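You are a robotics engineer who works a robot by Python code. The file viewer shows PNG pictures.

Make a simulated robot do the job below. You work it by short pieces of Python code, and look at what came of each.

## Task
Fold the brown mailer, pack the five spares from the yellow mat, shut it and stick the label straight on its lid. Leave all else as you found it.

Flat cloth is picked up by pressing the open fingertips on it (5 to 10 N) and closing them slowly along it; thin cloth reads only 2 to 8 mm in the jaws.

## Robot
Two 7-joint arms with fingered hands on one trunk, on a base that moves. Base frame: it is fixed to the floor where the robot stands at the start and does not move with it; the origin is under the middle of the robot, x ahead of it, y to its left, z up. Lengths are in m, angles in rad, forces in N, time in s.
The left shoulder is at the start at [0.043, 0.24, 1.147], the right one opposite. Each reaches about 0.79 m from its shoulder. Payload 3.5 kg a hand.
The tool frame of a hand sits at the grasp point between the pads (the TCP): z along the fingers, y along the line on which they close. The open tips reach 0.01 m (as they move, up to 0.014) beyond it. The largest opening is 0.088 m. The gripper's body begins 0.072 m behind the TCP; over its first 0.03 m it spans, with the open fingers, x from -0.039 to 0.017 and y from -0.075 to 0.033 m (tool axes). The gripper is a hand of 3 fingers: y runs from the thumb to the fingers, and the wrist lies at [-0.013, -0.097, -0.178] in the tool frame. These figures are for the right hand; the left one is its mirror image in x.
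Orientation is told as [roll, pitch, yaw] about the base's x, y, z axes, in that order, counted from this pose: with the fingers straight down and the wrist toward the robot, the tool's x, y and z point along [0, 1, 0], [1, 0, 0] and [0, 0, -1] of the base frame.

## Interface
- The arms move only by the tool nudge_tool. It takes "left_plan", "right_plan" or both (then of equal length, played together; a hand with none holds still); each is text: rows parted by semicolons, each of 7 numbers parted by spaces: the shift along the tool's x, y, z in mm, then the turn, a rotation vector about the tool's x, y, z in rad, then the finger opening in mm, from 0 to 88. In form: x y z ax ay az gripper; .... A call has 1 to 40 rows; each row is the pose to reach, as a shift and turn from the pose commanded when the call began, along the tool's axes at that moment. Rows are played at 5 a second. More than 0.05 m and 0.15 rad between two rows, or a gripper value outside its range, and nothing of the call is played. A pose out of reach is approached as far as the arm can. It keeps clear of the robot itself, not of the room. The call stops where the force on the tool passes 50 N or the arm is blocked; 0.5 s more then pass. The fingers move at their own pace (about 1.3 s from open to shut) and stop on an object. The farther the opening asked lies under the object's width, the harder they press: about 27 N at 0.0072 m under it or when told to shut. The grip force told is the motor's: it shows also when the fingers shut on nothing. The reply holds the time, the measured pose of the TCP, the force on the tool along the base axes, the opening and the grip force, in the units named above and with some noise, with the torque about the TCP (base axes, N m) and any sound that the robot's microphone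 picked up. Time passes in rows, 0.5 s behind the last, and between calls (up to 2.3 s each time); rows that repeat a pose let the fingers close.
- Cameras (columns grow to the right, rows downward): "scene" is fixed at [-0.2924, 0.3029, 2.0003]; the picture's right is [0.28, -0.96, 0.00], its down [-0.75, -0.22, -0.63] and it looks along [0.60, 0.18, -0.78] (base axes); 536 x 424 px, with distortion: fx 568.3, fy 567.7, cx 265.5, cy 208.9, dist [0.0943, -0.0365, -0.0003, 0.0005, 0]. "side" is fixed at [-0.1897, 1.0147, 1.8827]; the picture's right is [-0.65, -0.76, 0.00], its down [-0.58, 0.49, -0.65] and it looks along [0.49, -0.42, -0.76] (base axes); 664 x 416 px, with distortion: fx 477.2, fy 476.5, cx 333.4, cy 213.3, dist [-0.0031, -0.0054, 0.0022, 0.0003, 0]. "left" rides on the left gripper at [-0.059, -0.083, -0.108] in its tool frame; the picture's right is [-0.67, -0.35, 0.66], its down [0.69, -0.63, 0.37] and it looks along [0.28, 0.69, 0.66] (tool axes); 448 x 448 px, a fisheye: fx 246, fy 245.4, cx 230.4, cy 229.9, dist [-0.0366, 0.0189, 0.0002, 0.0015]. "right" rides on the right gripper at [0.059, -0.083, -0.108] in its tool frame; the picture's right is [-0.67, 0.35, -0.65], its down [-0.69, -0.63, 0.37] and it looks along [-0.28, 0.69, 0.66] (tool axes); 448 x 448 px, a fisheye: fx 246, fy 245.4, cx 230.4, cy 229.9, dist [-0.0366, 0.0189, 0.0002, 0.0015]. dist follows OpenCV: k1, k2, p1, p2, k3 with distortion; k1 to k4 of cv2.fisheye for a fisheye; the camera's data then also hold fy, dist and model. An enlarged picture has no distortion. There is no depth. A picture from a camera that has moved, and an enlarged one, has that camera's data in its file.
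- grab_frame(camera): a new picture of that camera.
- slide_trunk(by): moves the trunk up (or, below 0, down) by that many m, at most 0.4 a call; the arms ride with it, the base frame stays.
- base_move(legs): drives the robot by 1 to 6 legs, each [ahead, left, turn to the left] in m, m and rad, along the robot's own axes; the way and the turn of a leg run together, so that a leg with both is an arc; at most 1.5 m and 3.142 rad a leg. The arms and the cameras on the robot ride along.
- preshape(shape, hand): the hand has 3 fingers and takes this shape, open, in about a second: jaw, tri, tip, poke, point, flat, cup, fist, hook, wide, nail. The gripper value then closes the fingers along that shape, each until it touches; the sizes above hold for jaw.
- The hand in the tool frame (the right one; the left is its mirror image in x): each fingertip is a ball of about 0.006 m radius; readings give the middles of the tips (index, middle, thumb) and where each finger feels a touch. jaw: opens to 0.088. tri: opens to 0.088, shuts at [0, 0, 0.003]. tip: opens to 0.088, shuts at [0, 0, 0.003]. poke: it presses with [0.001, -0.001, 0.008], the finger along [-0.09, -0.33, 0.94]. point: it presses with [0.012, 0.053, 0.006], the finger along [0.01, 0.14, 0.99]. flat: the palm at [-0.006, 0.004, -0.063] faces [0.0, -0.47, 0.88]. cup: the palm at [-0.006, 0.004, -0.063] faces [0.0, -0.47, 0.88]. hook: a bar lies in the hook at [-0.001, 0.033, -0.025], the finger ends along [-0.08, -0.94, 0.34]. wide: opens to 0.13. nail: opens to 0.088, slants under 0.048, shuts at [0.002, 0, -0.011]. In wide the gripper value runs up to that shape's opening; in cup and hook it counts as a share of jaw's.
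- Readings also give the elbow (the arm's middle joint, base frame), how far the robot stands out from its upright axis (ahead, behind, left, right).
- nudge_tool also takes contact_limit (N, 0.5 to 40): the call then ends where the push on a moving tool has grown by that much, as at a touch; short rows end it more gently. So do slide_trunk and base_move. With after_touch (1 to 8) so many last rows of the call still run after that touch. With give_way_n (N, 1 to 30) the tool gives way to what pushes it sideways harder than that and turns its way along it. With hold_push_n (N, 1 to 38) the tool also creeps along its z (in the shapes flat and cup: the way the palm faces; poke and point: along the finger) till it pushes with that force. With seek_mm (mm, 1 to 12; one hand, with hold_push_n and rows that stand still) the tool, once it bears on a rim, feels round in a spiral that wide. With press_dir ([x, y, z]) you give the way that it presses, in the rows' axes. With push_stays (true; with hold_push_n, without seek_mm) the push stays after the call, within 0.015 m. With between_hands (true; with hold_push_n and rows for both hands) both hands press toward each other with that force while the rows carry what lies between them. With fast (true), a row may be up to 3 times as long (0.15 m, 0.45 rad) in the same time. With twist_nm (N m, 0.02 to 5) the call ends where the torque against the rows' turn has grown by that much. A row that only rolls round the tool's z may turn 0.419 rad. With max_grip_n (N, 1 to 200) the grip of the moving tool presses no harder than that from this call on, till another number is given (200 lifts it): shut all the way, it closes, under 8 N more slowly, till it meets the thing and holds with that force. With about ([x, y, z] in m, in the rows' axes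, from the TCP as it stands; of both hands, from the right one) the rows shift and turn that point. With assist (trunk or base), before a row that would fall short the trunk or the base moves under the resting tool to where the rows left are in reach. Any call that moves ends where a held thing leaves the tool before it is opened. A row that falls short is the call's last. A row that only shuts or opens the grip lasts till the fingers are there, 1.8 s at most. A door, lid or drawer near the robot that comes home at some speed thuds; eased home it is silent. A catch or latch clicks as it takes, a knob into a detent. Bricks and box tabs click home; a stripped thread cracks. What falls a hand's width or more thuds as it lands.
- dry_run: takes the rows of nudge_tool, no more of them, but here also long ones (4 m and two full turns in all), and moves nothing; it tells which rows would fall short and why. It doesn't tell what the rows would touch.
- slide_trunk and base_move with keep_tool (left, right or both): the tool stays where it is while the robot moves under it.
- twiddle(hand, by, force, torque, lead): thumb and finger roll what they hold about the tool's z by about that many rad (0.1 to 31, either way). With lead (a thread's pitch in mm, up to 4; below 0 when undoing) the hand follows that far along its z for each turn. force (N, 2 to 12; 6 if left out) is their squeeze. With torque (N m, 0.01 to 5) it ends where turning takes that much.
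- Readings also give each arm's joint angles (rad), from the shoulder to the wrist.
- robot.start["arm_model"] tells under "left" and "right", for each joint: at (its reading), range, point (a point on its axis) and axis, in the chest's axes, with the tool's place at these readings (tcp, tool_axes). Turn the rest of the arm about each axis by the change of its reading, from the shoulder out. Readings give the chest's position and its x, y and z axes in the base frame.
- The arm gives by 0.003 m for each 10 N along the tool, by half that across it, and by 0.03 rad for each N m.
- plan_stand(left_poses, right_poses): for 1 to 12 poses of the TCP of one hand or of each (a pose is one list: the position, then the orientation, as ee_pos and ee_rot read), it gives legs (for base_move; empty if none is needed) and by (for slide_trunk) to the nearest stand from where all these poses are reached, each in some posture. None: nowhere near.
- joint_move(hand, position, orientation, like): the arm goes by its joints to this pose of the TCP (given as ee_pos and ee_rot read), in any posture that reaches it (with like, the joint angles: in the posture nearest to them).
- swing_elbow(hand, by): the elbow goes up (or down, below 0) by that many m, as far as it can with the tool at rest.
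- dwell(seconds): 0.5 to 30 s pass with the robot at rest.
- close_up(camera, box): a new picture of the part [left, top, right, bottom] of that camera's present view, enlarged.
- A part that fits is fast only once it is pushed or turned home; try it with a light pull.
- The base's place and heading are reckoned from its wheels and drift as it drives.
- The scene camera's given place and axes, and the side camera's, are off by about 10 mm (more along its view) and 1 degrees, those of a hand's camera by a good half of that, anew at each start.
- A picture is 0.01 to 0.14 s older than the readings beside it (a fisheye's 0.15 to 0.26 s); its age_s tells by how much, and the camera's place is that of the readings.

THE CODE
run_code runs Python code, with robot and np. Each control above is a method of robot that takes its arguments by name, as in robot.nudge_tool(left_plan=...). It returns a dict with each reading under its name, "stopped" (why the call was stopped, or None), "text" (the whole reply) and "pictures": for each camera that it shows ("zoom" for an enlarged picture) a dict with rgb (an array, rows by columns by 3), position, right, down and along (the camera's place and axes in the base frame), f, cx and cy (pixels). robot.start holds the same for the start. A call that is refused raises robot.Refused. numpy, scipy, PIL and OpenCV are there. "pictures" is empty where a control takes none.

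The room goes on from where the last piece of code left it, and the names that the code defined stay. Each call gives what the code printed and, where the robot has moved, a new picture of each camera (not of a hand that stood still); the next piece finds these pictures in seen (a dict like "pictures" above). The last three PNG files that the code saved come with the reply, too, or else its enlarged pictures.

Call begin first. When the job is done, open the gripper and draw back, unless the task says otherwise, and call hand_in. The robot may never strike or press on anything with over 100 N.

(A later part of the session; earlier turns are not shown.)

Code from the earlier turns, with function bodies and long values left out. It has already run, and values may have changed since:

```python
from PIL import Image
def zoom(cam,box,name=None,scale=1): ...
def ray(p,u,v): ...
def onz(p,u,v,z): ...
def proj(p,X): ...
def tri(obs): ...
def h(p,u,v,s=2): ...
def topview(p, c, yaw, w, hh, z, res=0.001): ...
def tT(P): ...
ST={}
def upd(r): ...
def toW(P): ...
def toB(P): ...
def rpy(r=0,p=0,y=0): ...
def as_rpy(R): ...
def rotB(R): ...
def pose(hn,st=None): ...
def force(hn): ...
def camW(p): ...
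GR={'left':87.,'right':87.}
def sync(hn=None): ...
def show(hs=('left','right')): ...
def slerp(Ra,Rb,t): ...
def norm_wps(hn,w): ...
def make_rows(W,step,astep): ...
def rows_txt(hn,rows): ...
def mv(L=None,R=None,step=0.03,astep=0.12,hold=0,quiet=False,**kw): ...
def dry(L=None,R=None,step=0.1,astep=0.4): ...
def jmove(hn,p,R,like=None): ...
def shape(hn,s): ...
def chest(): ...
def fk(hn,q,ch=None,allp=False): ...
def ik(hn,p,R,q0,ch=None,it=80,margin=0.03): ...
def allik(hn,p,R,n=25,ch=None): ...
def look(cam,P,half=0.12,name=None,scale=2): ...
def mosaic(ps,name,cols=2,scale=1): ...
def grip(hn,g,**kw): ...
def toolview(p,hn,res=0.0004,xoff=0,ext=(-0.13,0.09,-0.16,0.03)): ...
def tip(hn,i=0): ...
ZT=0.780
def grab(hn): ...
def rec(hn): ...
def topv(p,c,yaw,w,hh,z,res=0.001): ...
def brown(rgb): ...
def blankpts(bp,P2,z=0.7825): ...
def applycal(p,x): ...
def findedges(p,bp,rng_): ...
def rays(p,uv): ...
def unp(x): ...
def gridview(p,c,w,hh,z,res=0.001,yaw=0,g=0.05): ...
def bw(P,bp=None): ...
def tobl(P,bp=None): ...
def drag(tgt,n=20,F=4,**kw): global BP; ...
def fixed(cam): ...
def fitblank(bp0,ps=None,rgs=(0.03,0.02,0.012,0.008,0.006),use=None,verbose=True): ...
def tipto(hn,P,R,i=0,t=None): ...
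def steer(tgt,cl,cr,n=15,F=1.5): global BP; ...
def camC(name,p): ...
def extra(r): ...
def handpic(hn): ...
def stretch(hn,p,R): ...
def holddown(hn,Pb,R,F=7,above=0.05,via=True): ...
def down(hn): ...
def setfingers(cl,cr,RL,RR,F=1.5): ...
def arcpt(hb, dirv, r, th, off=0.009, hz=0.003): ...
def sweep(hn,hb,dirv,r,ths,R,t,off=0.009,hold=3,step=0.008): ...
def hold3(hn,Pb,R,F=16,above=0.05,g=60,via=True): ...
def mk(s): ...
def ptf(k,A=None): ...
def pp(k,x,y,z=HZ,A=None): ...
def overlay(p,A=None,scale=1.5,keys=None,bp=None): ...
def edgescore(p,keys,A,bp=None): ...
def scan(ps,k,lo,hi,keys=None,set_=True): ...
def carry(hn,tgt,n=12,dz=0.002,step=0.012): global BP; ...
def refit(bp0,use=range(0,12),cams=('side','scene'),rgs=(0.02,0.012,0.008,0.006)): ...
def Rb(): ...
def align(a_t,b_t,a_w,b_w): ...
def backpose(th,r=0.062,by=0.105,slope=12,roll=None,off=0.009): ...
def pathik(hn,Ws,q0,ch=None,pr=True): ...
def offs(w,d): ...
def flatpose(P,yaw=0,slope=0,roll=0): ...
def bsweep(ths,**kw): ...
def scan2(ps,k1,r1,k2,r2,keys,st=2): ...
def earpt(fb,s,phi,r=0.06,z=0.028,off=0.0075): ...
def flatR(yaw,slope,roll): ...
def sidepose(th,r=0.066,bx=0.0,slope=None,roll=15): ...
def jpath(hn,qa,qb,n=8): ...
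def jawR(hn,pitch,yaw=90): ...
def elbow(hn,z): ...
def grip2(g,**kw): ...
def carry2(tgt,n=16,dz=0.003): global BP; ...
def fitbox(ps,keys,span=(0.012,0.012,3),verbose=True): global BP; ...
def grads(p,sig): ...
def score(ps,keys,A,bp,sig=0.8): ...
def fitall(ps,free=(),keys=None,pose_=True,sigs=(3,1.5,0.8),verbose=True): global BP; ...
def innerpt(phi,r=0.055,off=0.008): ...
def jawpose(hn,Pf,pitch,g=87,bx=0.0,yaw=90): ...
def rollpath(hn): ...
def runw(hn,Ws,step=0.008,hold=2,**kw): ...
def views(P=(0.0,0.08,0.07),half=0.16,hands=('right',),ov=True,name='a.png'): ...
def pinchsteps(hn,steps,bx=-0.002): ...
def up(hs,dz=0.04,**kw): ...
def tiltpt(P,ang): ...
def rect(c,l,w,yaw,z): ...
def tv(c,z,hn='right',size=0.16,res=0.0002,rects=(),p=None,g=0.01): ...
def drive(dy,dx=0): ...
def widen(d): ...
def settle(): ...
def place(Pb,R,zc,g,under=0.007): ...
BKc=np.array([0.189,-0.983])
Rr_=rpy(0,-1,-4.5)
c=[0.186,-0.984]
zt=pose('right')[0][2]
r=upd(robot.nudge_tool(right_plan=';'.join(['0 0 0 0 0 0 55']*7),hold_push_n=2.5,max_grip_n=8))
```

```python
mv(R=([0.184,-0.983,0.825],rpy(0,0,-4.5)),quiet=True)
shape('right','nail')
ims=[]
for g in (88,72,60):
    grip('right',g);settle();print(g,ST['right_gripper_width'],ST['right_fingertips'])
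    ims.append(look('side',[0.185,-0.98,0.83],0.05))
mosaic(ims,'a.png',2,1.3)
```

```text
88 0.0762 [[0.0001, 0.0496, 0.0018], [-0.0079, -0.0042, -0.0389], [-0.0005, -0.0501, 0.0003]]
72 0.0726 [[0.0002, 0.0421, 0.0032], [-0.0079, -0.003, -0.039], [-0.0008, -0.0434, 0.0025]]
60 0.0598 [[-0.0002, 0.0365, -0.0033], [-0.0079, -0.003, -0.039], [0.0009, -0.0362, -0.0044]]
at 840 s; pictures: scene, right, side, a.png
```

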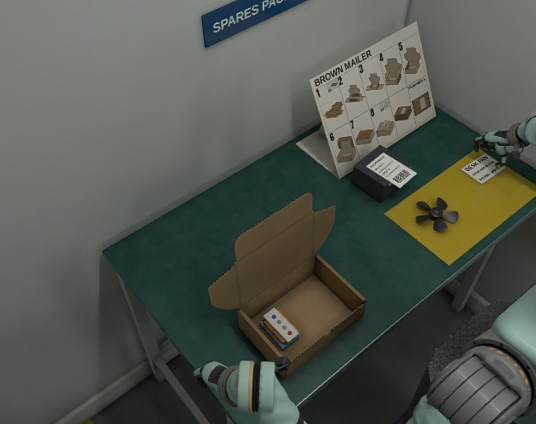

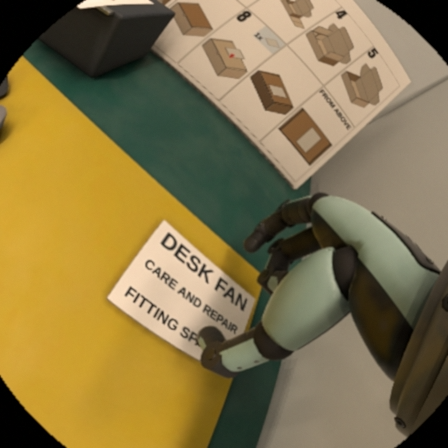

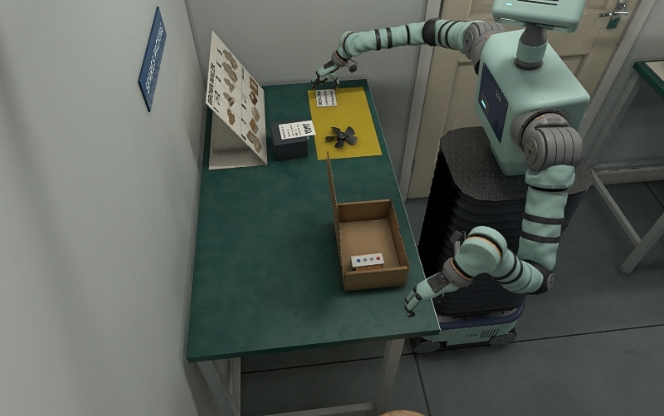

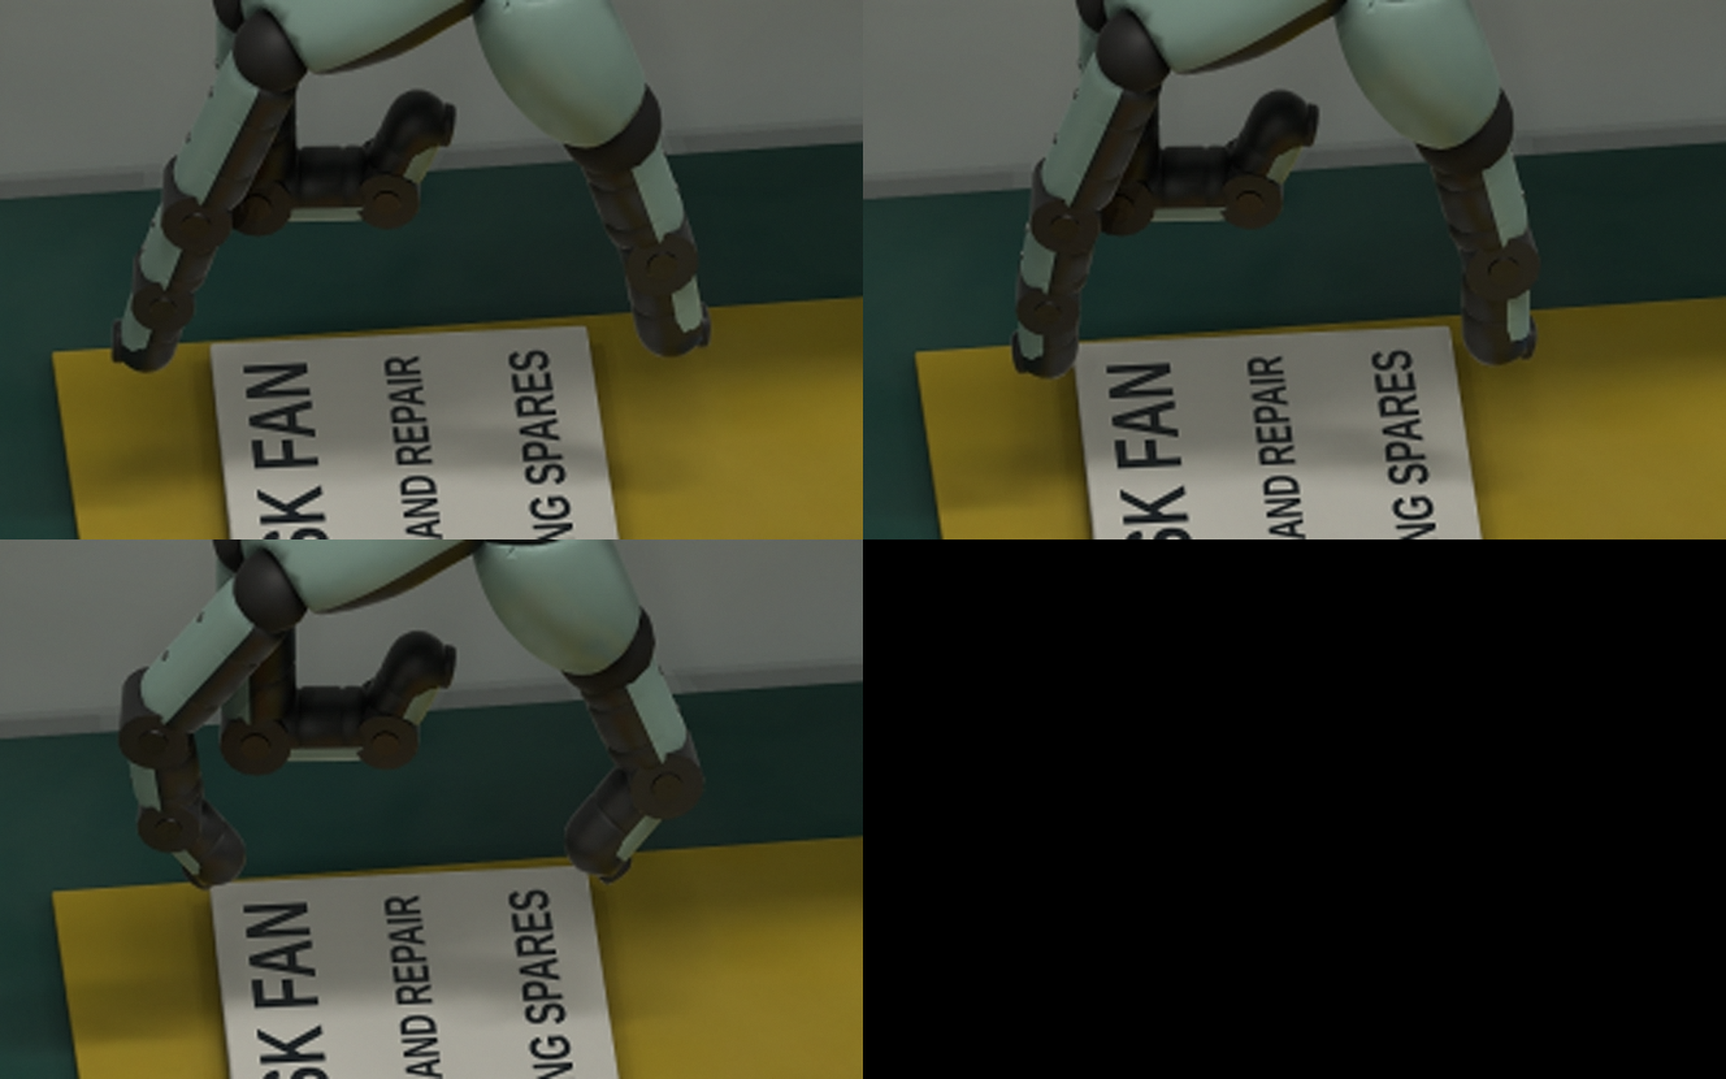

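```python
shape('right','tip');grip('right',84);settle();print(ST['right_gripper_width'],ST['right_fingertips'])
Image.fromarray(tv(BKc,0.7855,rects=[rect([0.1825,-0.984],0.074,0.105,-4.5,0)])).save('b.png')
```

```text
0.0823 [[0.0002, 0.0484, 0.003], [-0.0079, -0.003, -0.039], [0.0002, -0.0494, 0.0016]]
at 842 s; pictures: scene, right, side, b.png
```

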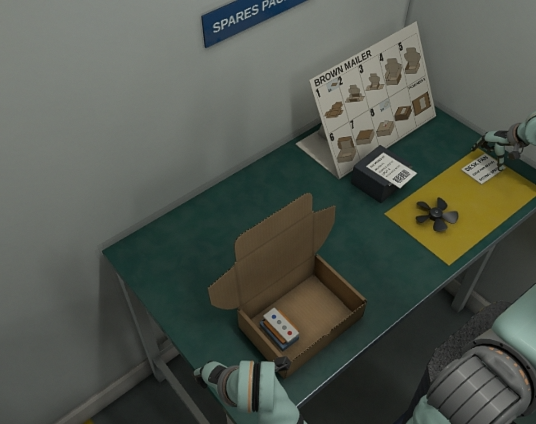

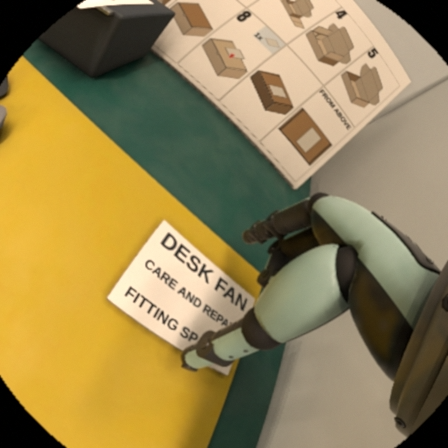

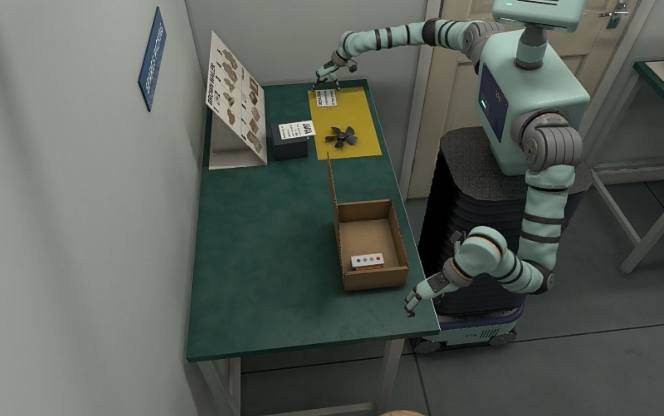

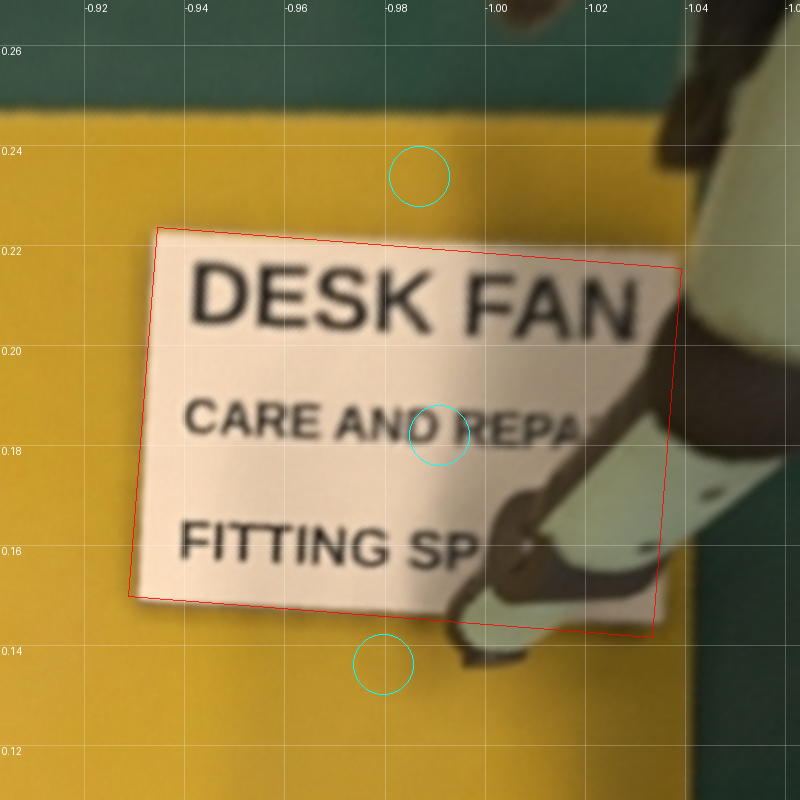

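```python
Rr_=rpy(0,-0.5,-3);c=[0.183,-0.9845]
mv(R=([*c,0.796],Rr_),quiet=True)
r=mv(R=([*c,0.785],),step=0.002,contact_limit=2)
zt=pose('right')[0][2];print('touch z',zt)
r=mv(R=([*c,zt-0.001],),hold=3);print(ST.get('right_touch'),force('right'))
r=upd(robot.nudge_tool(right_plan=';'.join(['0 0 0 0 0 0 66']*8),max_grip_n=3));GR['right']=66;extra(r);show()
print(ST['right_fingertips'])
look('side',[0.185,-0.98,0.80],0.06,'a.png',1.5);
```

```text
>> right_touch: [-, -, [0.0002, -0.0491, 0.0078]] | stopped in row 6 (right hand): the force on the tool changed by as much as was asked; the commanded pose now lies on the row's line, as far along as the tool got
right p [ 0.1814 -0.9847  0.7899] rpy [ 0.1 -0.2 -2.9] F [0.1 0.3 0.3] w 0.0809 gf 0.1 tip
touch z 0.7899
  >> right_touch: [[-0.0007, 0.0468, 0.0085], -, [0.0017, -0.0503, 0.0075]]
right p [ 0.1841 -0.9845  0.7897] rpy [ 0.1 -0.2 -2.9] F [-1.9 -0.3  2.4] w 0.0772 gf 0.0 tip
[[-0.0007, 0.0468, 0.0085], None, [0.0017, -0.0503, 0.0075]] [-1.8577 -0.2809  2.4   ]
  >> right_touch: [[0.0011, 0.0397, 0.0072], -, [0.0013, -0.0435, 0.0068]]
left p [0.084  0.0266 0.9407] rpy [ 0.1  0.1 14.6] F [ 0.6 -0.6 -0.4] w 0.0504 gf 0.1 jaw
right p [ 0.1842 -0.9847  0.7899] rpy [ 0.1 -0.2 -2.9] F [-0.1  0.1  4.1] w 0.0718 gf 3.6 tip
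[[0.0005, 0.0413, 0.0046], [-0.0073, -0.003, -0.0436], [0.0001, -0.0425, 0.0029]]
at 847 s; pictures: scene, right, side, a.png
```

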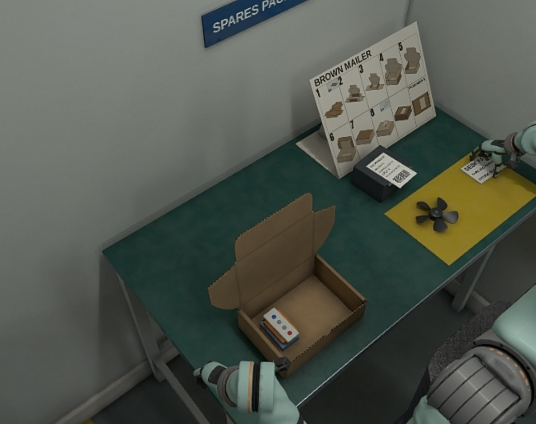

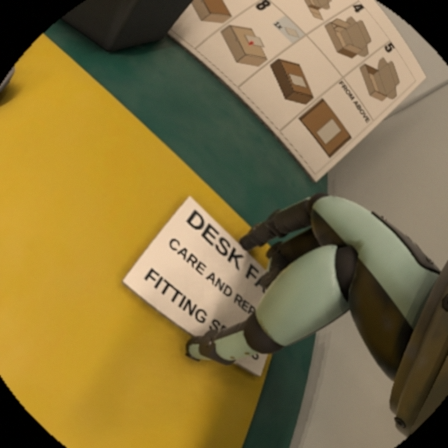

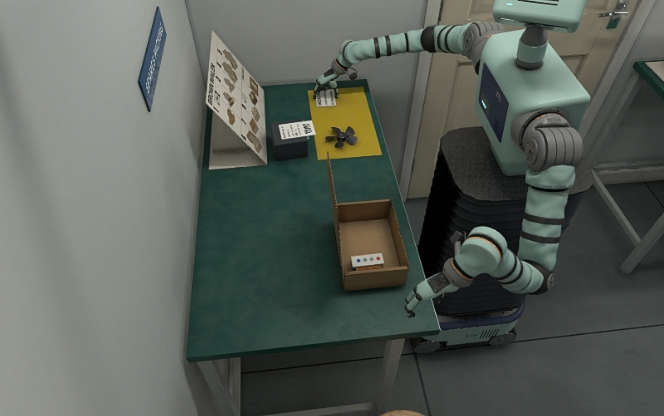

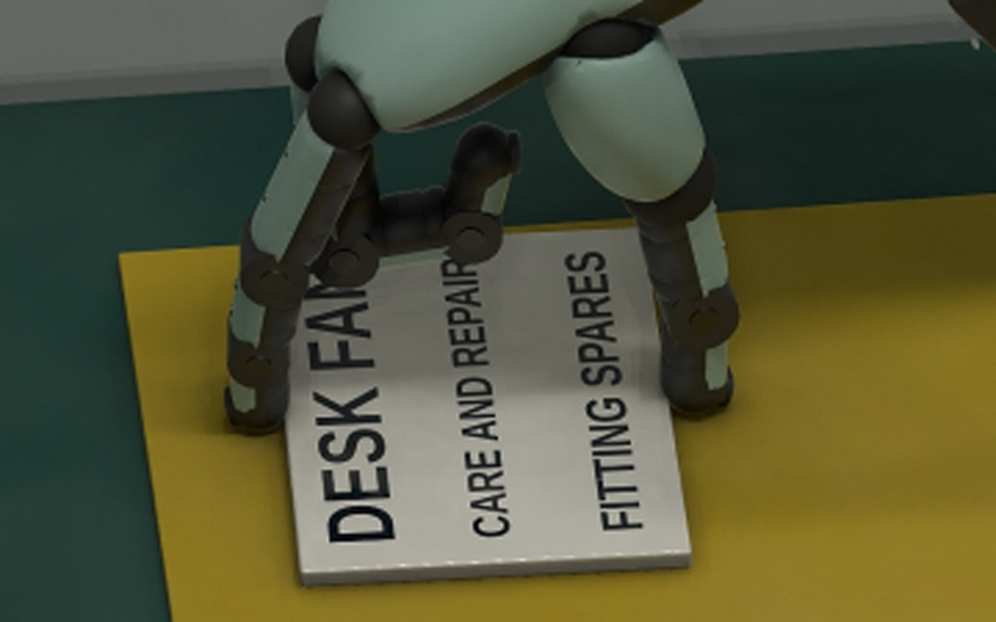

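```python
r=mv(R=([*c,zt+0.008],),step=0.0015,hold=2);print(ST.get('right_touch'),ST['right_fingertips'])
look('side',[0.185,-0.98,0.80],0.06,'a.png',1.5);
```

```text
>> stopped in row 8 (right hand): the held thing left the tool; the commanded pose is now the measured one
right p [ 0.1841 -0.9842  0.7967] rpy [ 0.1 -0.2 -2.9] F [-0.1  0.4 -0.5] w 0.0621 gf 2.4 tip
[[0.0011, 0.0397, 0.0072], None, [0.0013, -0.0435, 0.0068]] [[0.0001, 0.0352, 0.0046], [-0.0071, -0.0028, -0.0422], [0.0008, -0.0357, 0.0029]]
at 849 s; pictures: scene, right, side, a.png
```

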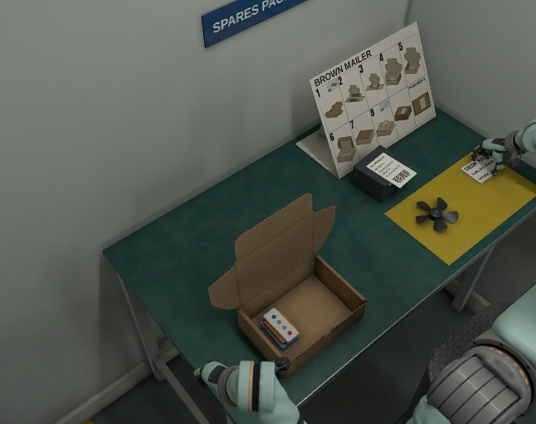

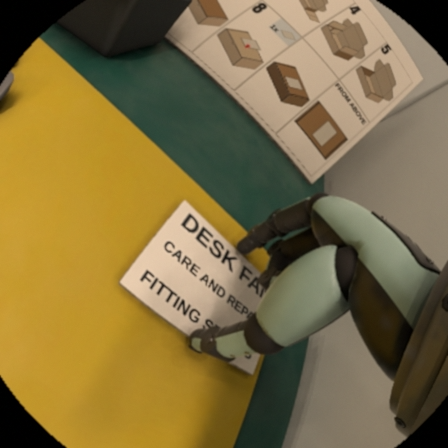

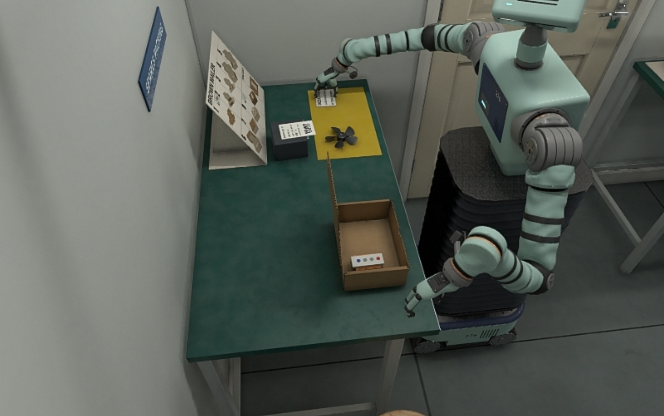

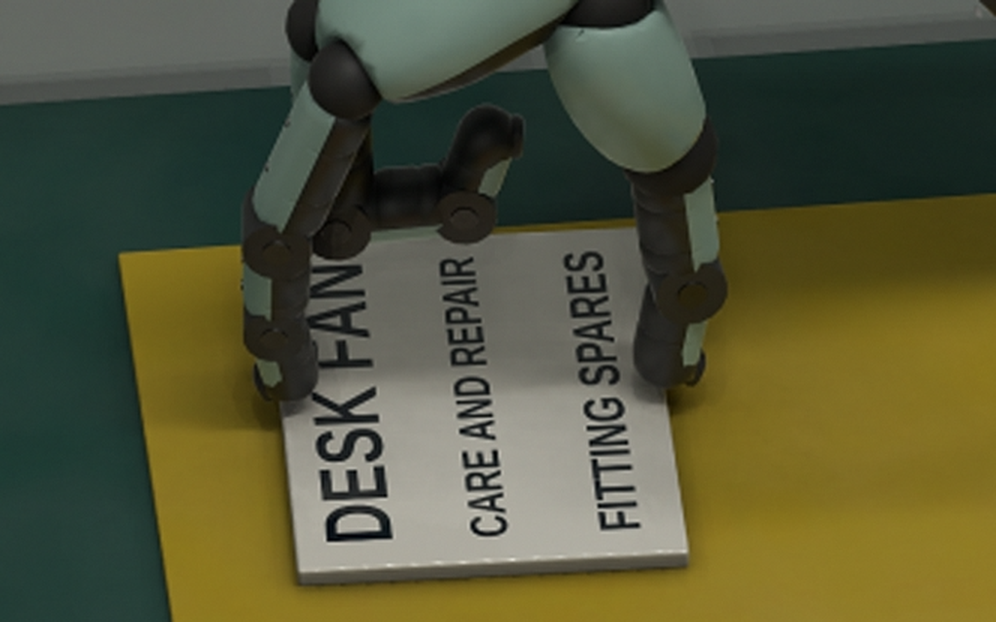

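```python
mv(R=([0.184,-0.984,0.815],rpy(0,0,-3)),quiet=True)
grip('right',20)
def probe(x,y,z0=0.797,R=None):
    R=R if R is not None else rpy(0,0,-3)
    mv(R=[([x,y,0.81],R),([x,y,z0],R)],quiet=True)
    mv(R=([x,y,0.783],),step=0.002,contact_limit=2,quiet=True)
    mv(R=(None,),hold=6,hold_push_n=3,press_dir=down('right'),quiet=True)
    zs=[]
    for i in range(3): settle();zs.append(pose('right')[0][2])
    print(x,y,np.round(zs,4),force('right'),ST['right_fingertips'])
    mv(R=([x,y,0.81],R),quiet=True)
probe(0.11,-1.0)
probe(0.11,-1.065)
probe(0.18,-0.984,0.80)
```

```text
>> stopped in row 4 (right hand): the force on the tool changed by as much as was asked; the commanded pose now lies on the row's line, as far along as the tool got
0.11 -1.0 [0.7927 0.7924 0.7924] [-0.8578 -1.0556  2.7   ] [[0.0002, 0.0166, 0.0029], [-0.0067, -0.0033, -0.0389], [0.0001, -0.0172, 0.0019]]
  >> right_touch: [[0.0028, 0.018, 0.011], -, -] | the right wrist leant on something, up to 6 N | stopped in row 5 (right hand): the force on the tool changed by as much as was asked; the commanded pose now lies on the row's line, as far along as the tool got
0.11 -1.065 [0.7904 0.7906 0.7906] [-1.1929  0.1641  2.8   ] [[-0.0002, 0.015, 0.0041], [-0.007, -0.0034, -0.04], [-0.0003, -0.017, 0.0011]]
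  >> stopped in row 3 (right hand): the force on the tool changed by as much as was asked; the commanded pose now lies on the row's line, as far along as the tool got
0.18 -0.984 [0.7964 0.7963 0.7962] [ 0.5831 -0.3317  2.6   ] [[-0.0003, 0.0152, 0.003], [-0.007, -0.0034, -0.04], [-0.0003, -0.017, 0.0011]]
  >> stopped in row 1 (right hand): the held thing left the tool; the commanded pose is now the measured one
at 872 s; pictures: scene, right, side
```

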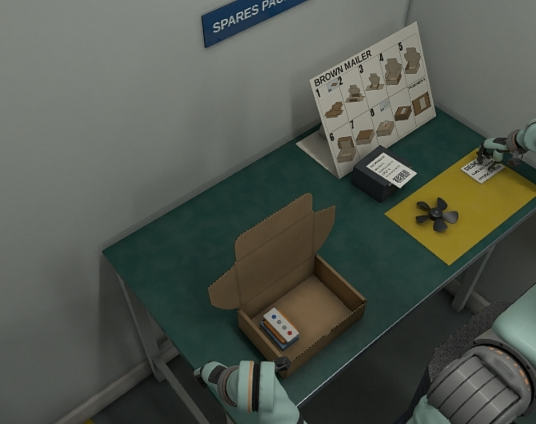

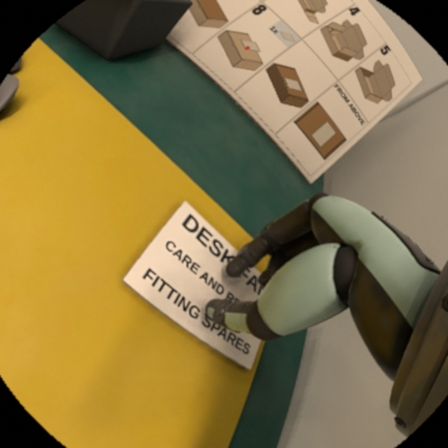

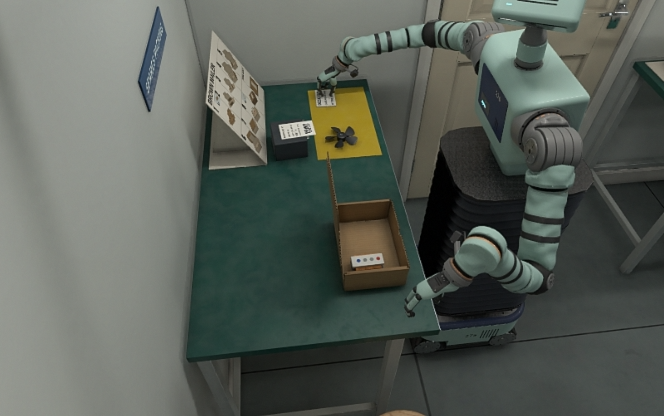

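```python
sync()
mv(R=([0.184,-0.9845,0.815],rpy(0,0,-3)),quiet=True)
grip('right',84);settle()
Image.fromarray(tv(BKc,0.786,rects=[rect([0.183,-0.9845],0.074,0.105,-3,0)])).save('b.png')
Rr_=rpy(0,-0.5,-3);c=[0.1835,-0.9845]
mv(R=([*c,0.796],Rr_),quiet=True)
r=mv(R=([*c,0.7893],),step=0.002,hold=2)
r=upd(robot.nudge_tool(right_plan=';'.join(['0 0 0 0 0 0 69']*7),max_grip_n=2.5));GR['right']=69;extra(r);show()
r=mv(R=([0.14,-0.997,0.7893],rpy(0,-0.5,-17)),step=0.005,astep=0.04,contact_limit=8);settle()
print(ST['right_touch'])
Image.fromarray(tv([0.12,-1.0],0.786,size=0.24,res=0.0003,rects=[rect([0.14,-0.997],0.074,0.105,-17,0)])).save('a.png')
```

```text
right p [ 0.1833 -0.9832  0.7915] rpy [-0.2 -0.5 -3.1] F [-0.7 -0.1 -0.3] w 0.082 gf 0.1 tip
  >> right_touch: [[0.0, 0.0397, 0.0079], -, [-0.0003, -0.0414, 0.0083]]
left p [0.0841 0.0263 0.9414] rpy [ 0.1  0.1 14.6] F [-0.7 -0.4 -0.2] w 0.0504 gf 0.2 jaw
right p [ 0.1829 -0.983   0.7922] rpy [-0.2 -0.5 -3.1] F [-0.6  0.8  1.4] w 0.0799 gf 2.6 tip
  >> right_touch: [[-0.0003, 0.038, 0.0064], -, [-0.0007, -0.04, 0.008]]
right p [ 0.1398 -0.9972  0.7904] rpy [  0.2  -0.6 -16.6] F [ 0.9 -0.4  2. ] w 0.0786 gf 2.7 tip
[[0.0003, 0.0377, 0.006], None, [0.0006, -0.0394, 0.0065]]
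at 881 s; pictures: scene, right, side, b.png, a.png
```

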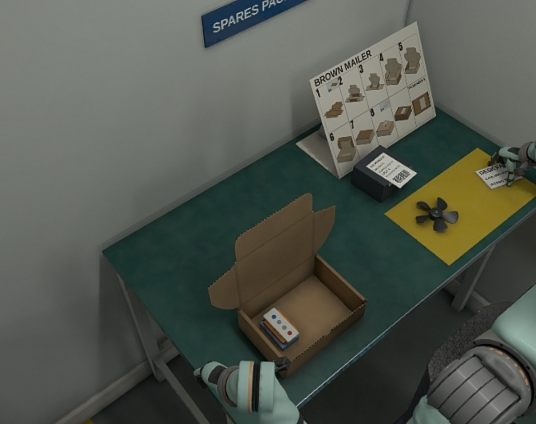

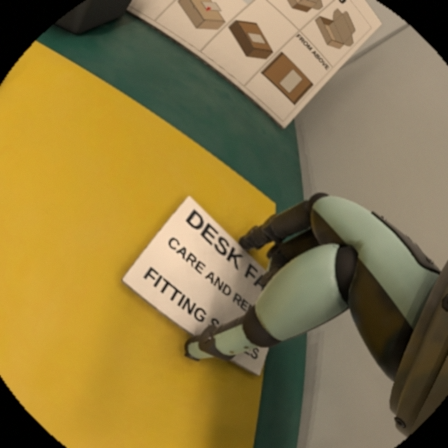

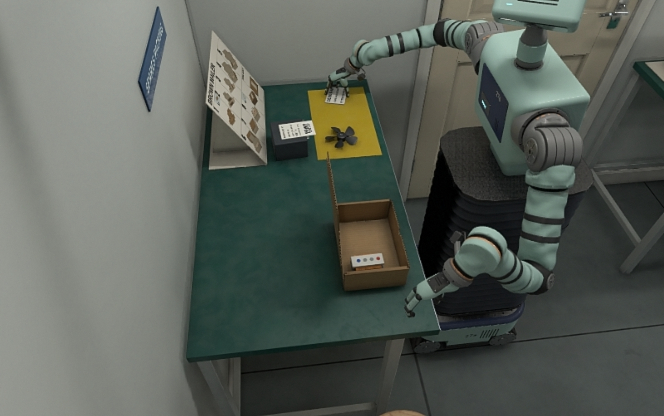

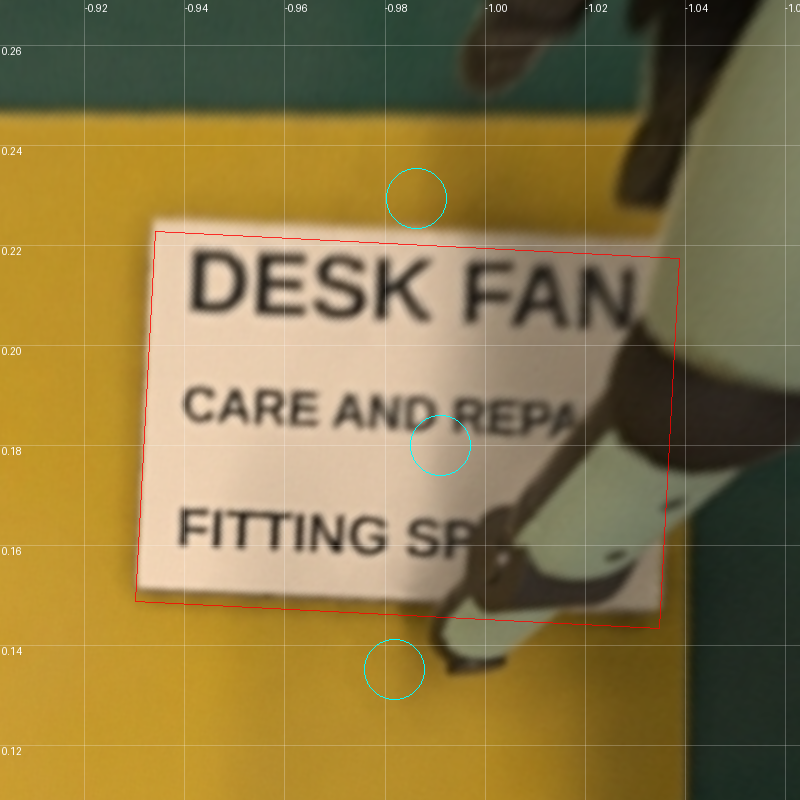

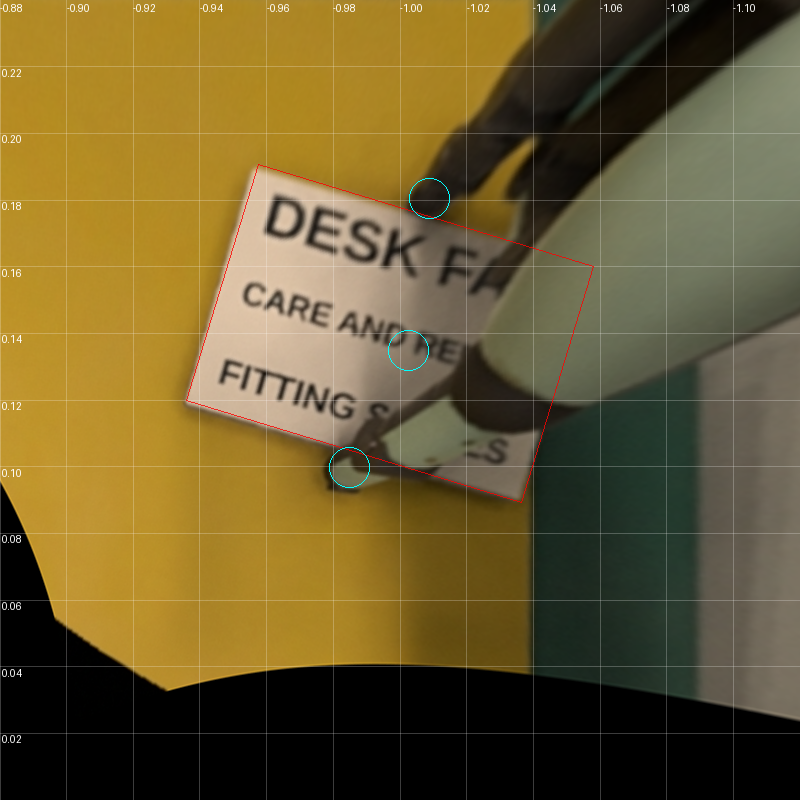

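```python
r=mv(R=[([0.10,-1.008,0.7897],rpy(0,-0.5,-33)),([0.053,-1.019,0.7897],rpy(0,-0.5,-45))],step=0.005,astep=0.04,contact_limit=8);settle()
print(ST['right_touch'],toW(ST['right_elbow']))
Image.fromarray(tv([0.07,-1.01],0.782,size=0.2,res=0.00025,rects=[rect([0.053,-1.019],0.074,0.105,-45,0)])).save('a.png')
look('side',[0.06,-1.02,0.80],0.07,'b.png',1.5);
```

```text
>> right_touch: [[-0.0004, 0.0366, 0.0049], -, [-0.0004, -0.0374, 0.0045]]
right p [ 0.0525 -1.0176  0.7913] rpy [  0.2  -0.9 -45.1] F [ 0.2 -0.2  1.6] w 0.078 gf 2.3 tip
[[0.0004, 0.0371, 0.0044], None, [0.0007, -0.037, 0.0043]] [-0.3085 -0.9495  1.0265]
at 886 s; pictures: scene, right, side, a.png, b.png
```

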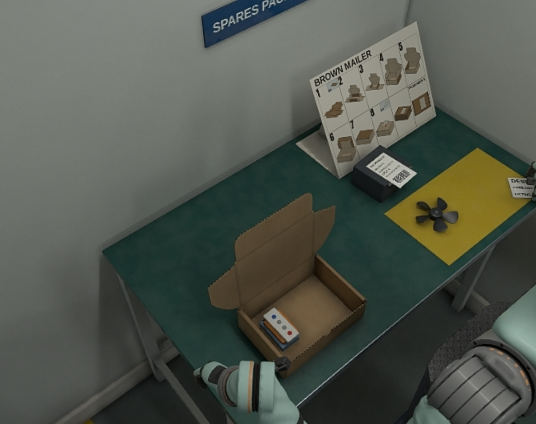

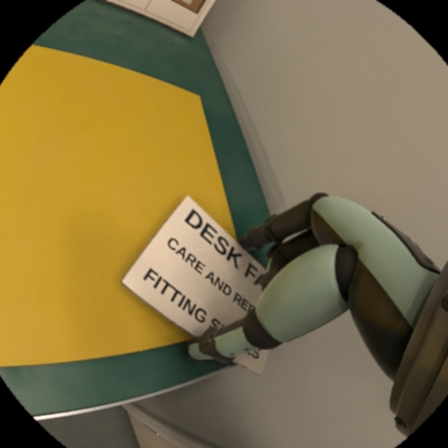

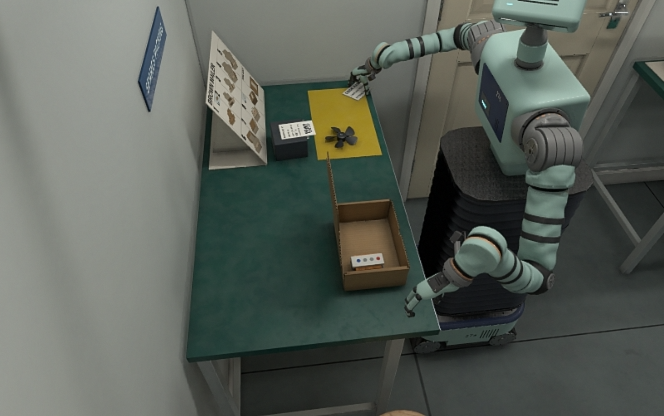

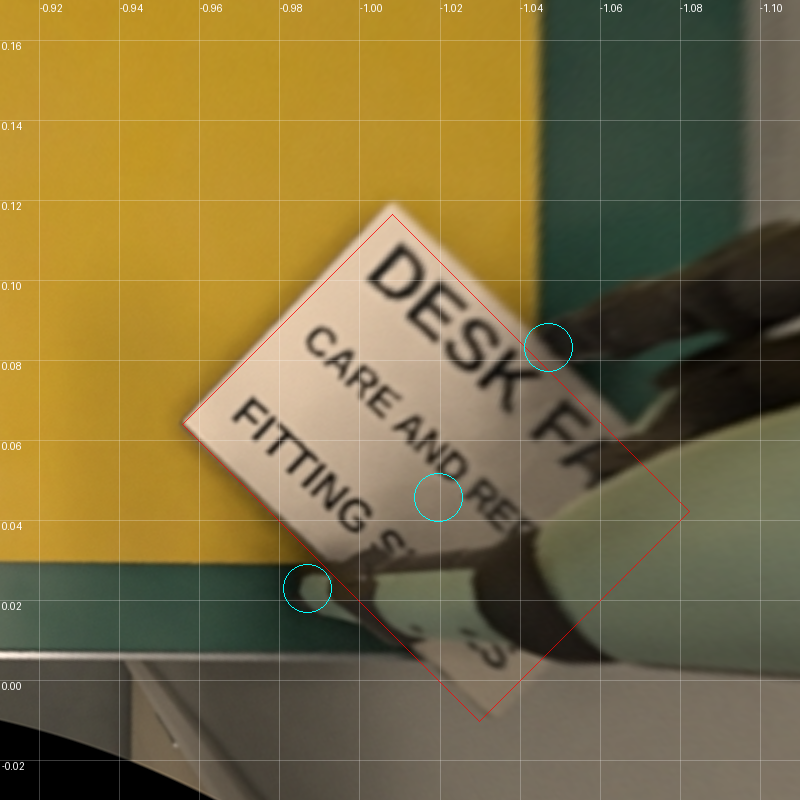

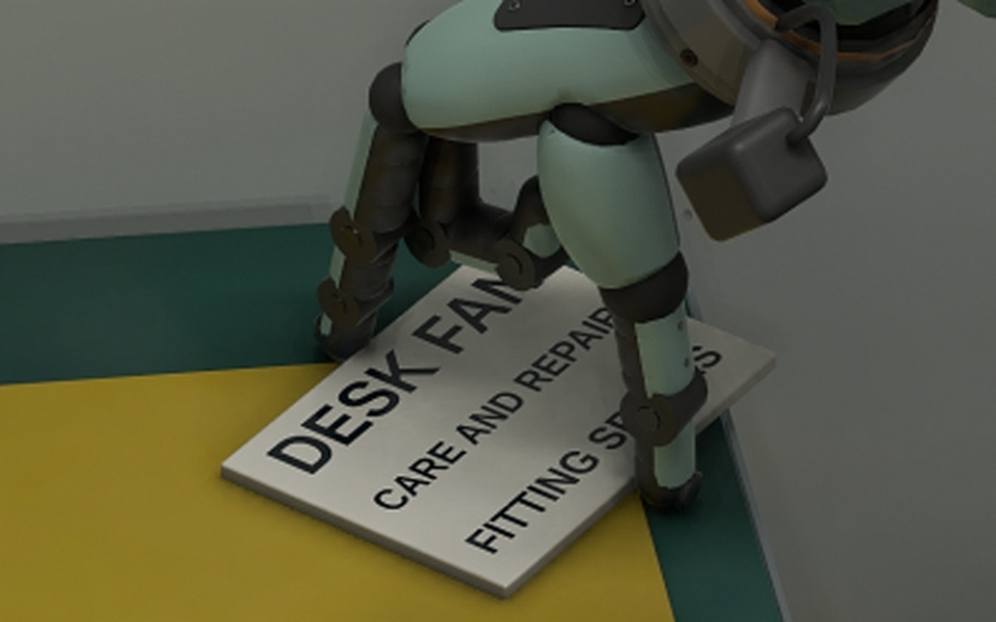

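```python
Rr_=rpy(0,-0.5,-45)
mv(R=([0.053,-1.0235,0.7897],Rr_),step=0.003,hold=2,quiet=True)
grip('right',82)
mv(R=([0.053,-1.0235,0.80],Rr_),quiet=True)
shape('right','jaw');grip('right',82);print(ST['right_fingertips'])
Rr_=rpy(0,-1.2,-45)
mv(R=([0.053,-1.0235,0.796],Rr_),hold=2)
r=mv(R=([0.053,-1.0235,0.785],),step=0.0015,contact_limit=2)
zt=pose('right')[0][2];print(zt)
r=mv(R=([0.053,-1.0235,zt-0.0003],),hold=2,quiet=True)
r=upd(robot.nudge_tool(right_plan=';'.join(['0 0 0 0 0 0 66']*8),max_grip_n=4));GR['right']=66;extra(r);show()
print(ST['right_fingertips'])
look('side',[0.06,-1.02,0.80],0.07,'b.png',1.5);
```

```text
[[0.0045, 0.0469, 0.0036], [-0.0088, 0.0472, 0.0032], [0.0004, -0.048, 0.0017]]
right p [ 0.0535 -1.0227  0.7961] rpy [  0.1  -1.3 -44.9] F [0.  0.  0.4] w 0.0826 gf 0.1 jaw
  >> right_touch: [-, -, [-0.0001, -0.0485, 0.0079]] | stopped in row 8 (right hand): the force on the tool changed by as much as was asked; the commanded pose now lies on the row's line, as far along as the tool got
right p [ 0.0523 -1.0241  0.7895] rpy [  0.1  -1.3 -44.9] F [ 0.1 -0.9  0.4] w 0.0825 gf 0.0 jaw
0.7895
  >> right_touch: [-, [-0.0092, 0.0372, 0.0041], [0.0011, -0.0423, 0.0053]]
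left p [0.0841 0.0265 0.9411] rpy [ 0.1  0.1 14.6] F [0.7 0.5 0.1] w 0.0504 gf 0.0 jaw
right p [ 0.0534 -1.0215  0.7905] rpy [  0.2  -1.  -45. ] F [-1.7  0.7  3.1] w 0.0744 gf 4.1 jaw
[[0.0057, 0.0435, 0.004], [-0.0096, 0.0424, 0.0033], [-0.0001, -0.0424, 0.003]]
at 895 s; pictures: scene, right, side, b.png
```

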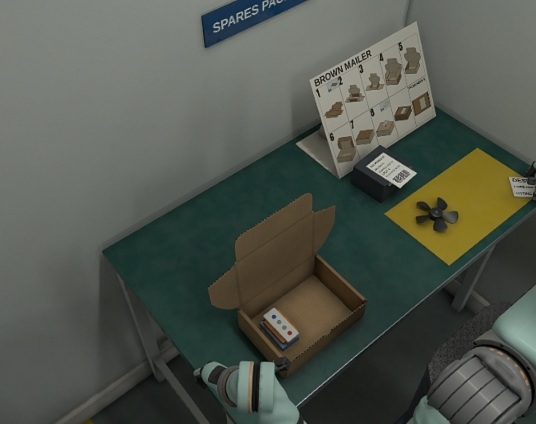

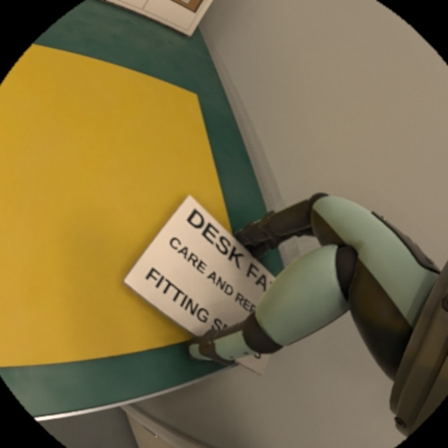

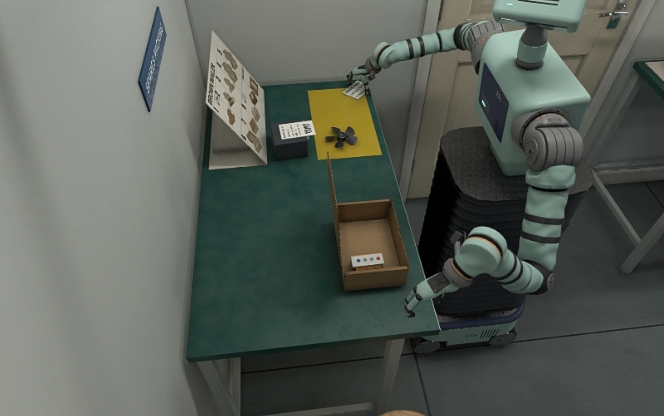

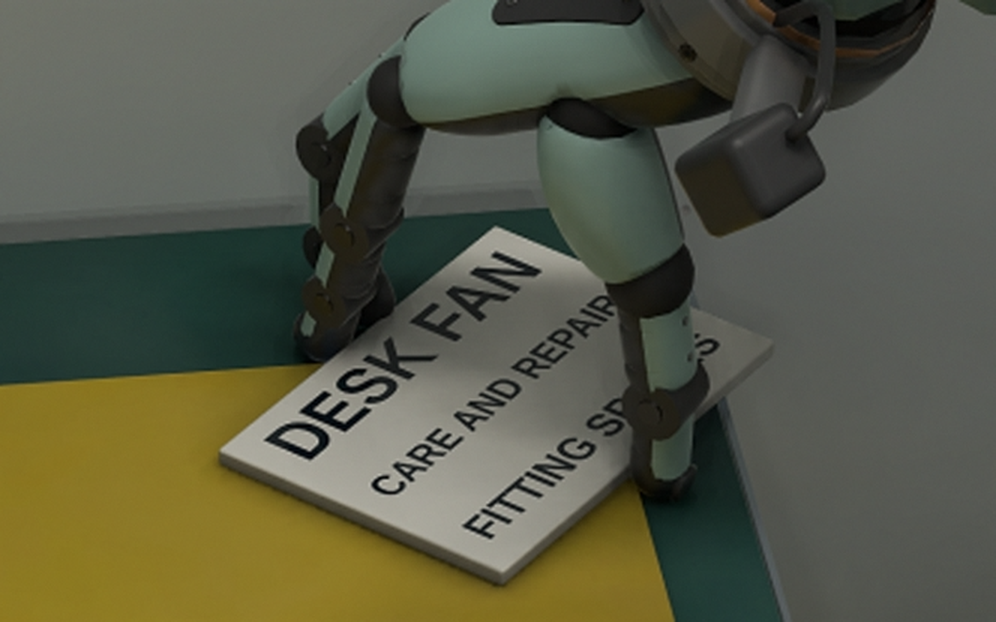

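```python
r=mv(R=([0.054,-1.0225,zt+0.008],),step=0.0015,hold=3);print(ST.get('right_touch'),ST['right_fingertips'])
look('side',[0.06,-1.02,0.80],0.07,'b.png',1.5);
```

```text
>> right_touch: [-, [-0.0137, 0.0409, 0.0089], [0.0004, -0.0332, 0.0024]]
right p [ 0.0541 -1.0217  0.7963] rpy [  0.2  -1.3 -44.9] F [ 0.3  0.2 -1.1] w 0.0681 gf 4.1 jaw
[None, [-0.0137, 0.0409, 0.0089], [0.0004, -0.0332, 0.0024]] [[0.0057, 0.0413, 0.0037], [-0.0105, 0.0399, 0.0022], [0.0006, -0.0379, 0.0032]]
at 897 s; pictures: scene, right, side, b.png
```

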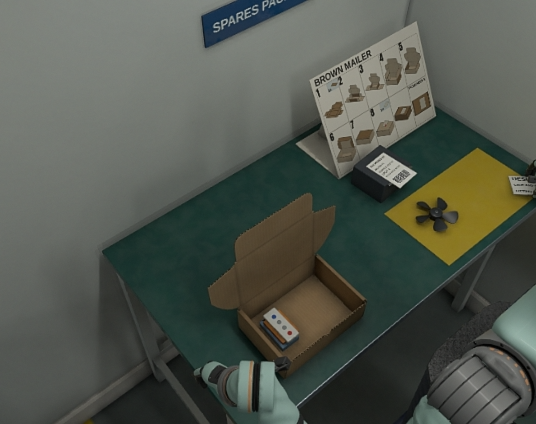

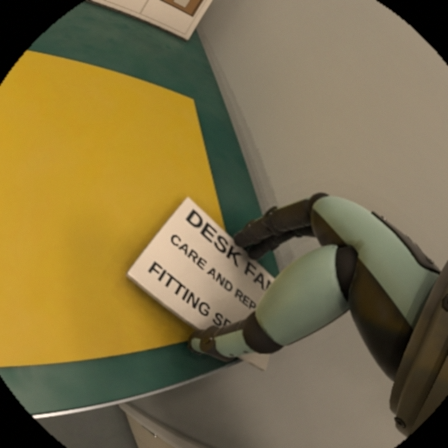

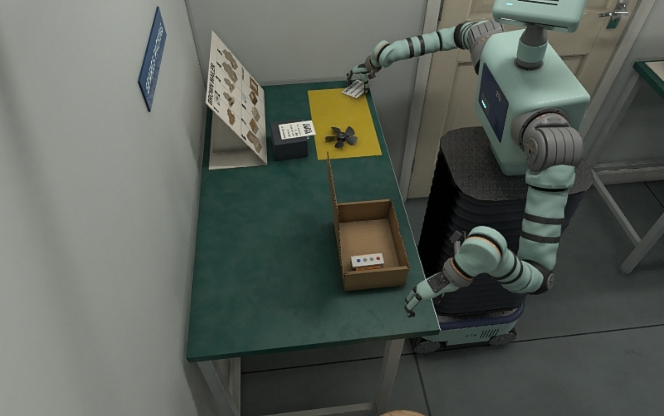

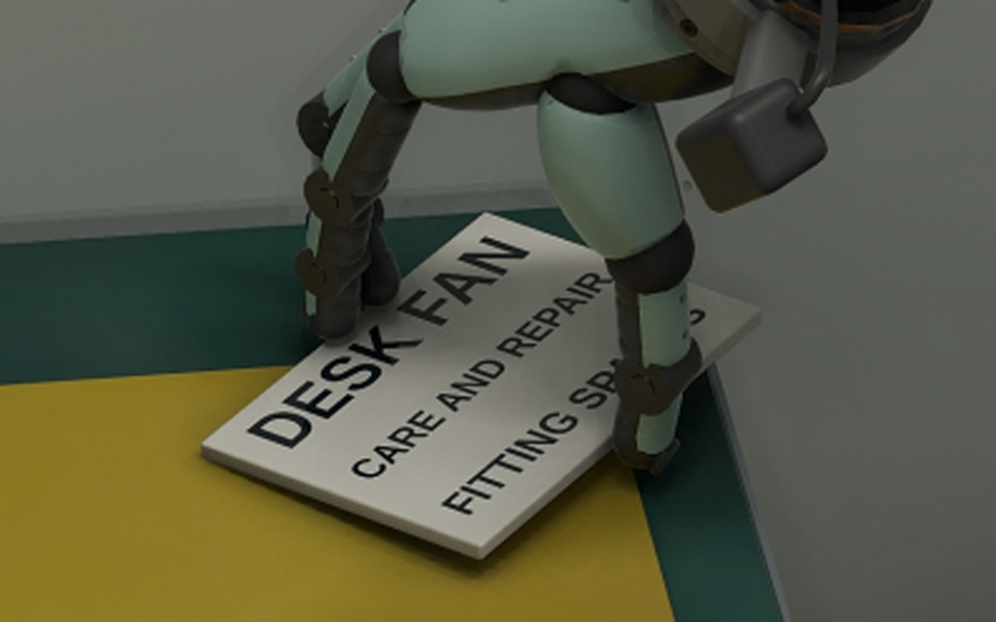

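```python
mv(R=([0.054,-1.0225,0.7935],rpy(0,-4.5,-45)),step=0.001,astep=0.015,hold=1,contact_limit=5)
grip('right',80)
mv(R=([0.054,-1.0225,0.815],rpy(0,0,-45)),hold=3)
shape('right','tip');grip('right',86);settle()
Image.fromarray(tv([0.07,-1.01],0.786,size=0.2,res=0.00025,rects=[rect([0.053,-1.0235],0.074,0.105,-45,0)])).save('a.png')
am=robot.start['arm_model']['right'];print([(j['range']) for j in am['joints']] if 'joints' in am else am)
```

```text
>> right_touch: [-, [-0.0125, 0.0411, 0.0104], [0.001, -0.0348, 0.0046]]
right p [ 0.0532 -1.0216  0.7938] rpy [ -0.1  -4.5 -44.8] F [ 0.6 -1.1  1.1] w 0.0653 gf 0.8 jaw
right p [ 0.0519 -1.0204  0.8129] rpy [  0.1   0.1 -44.9] F [-1.   0.4 -0.4] w 0.0792 gf 0.0 jaw
{'at': [2.08986, 0.36792, -1.79437, 2.21919, -2.57104, 1.66033, -1.22801], 'range': [[-1.15192, 2.96706], [-0.40143, 2.56563], [-2.56563, 2.56563], [0.03491, 2.51327], [-2.86234, 2.86234], [-2.86234, 2.86234], [-3.00197, 3.00197]], 'point': [[0.0376, -0.1752, 0.0006], [0.0548, -0.2339, 0.029], [0.133, -0.2266, 0.0737], [0.3203, -0.1841, 0.1653], [0.3076, -0.1069, 0.1098], [0.232, 0.0205, -0.0162], [0.271, 0.0206, -0.0549]], 'axis': [[-0.0003, -0.9559, 0.2937], [0.4977, -0.2549, -0.829], [0.8653, 0.0807, 0.4947], [-0.4722, 0.4622, 0.7506], [-0.3886, 0.6551, -0.6479], [-0.2203, -0.2887, -0.9317], [0.709, 0.0026, -0.7053]], 'slides': [False, False, False, False, False, False, False], 'tcp': [0.3531, 0.0337, -0.1784], 'tool_axes': [[-0.0009, 1.0, 0.0028], [0.9899, 0.0005, 0.1418], [0.1418, 0.0029, -0.9899]]}
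at 905 s; pictures: scene, right, side, a.png
```

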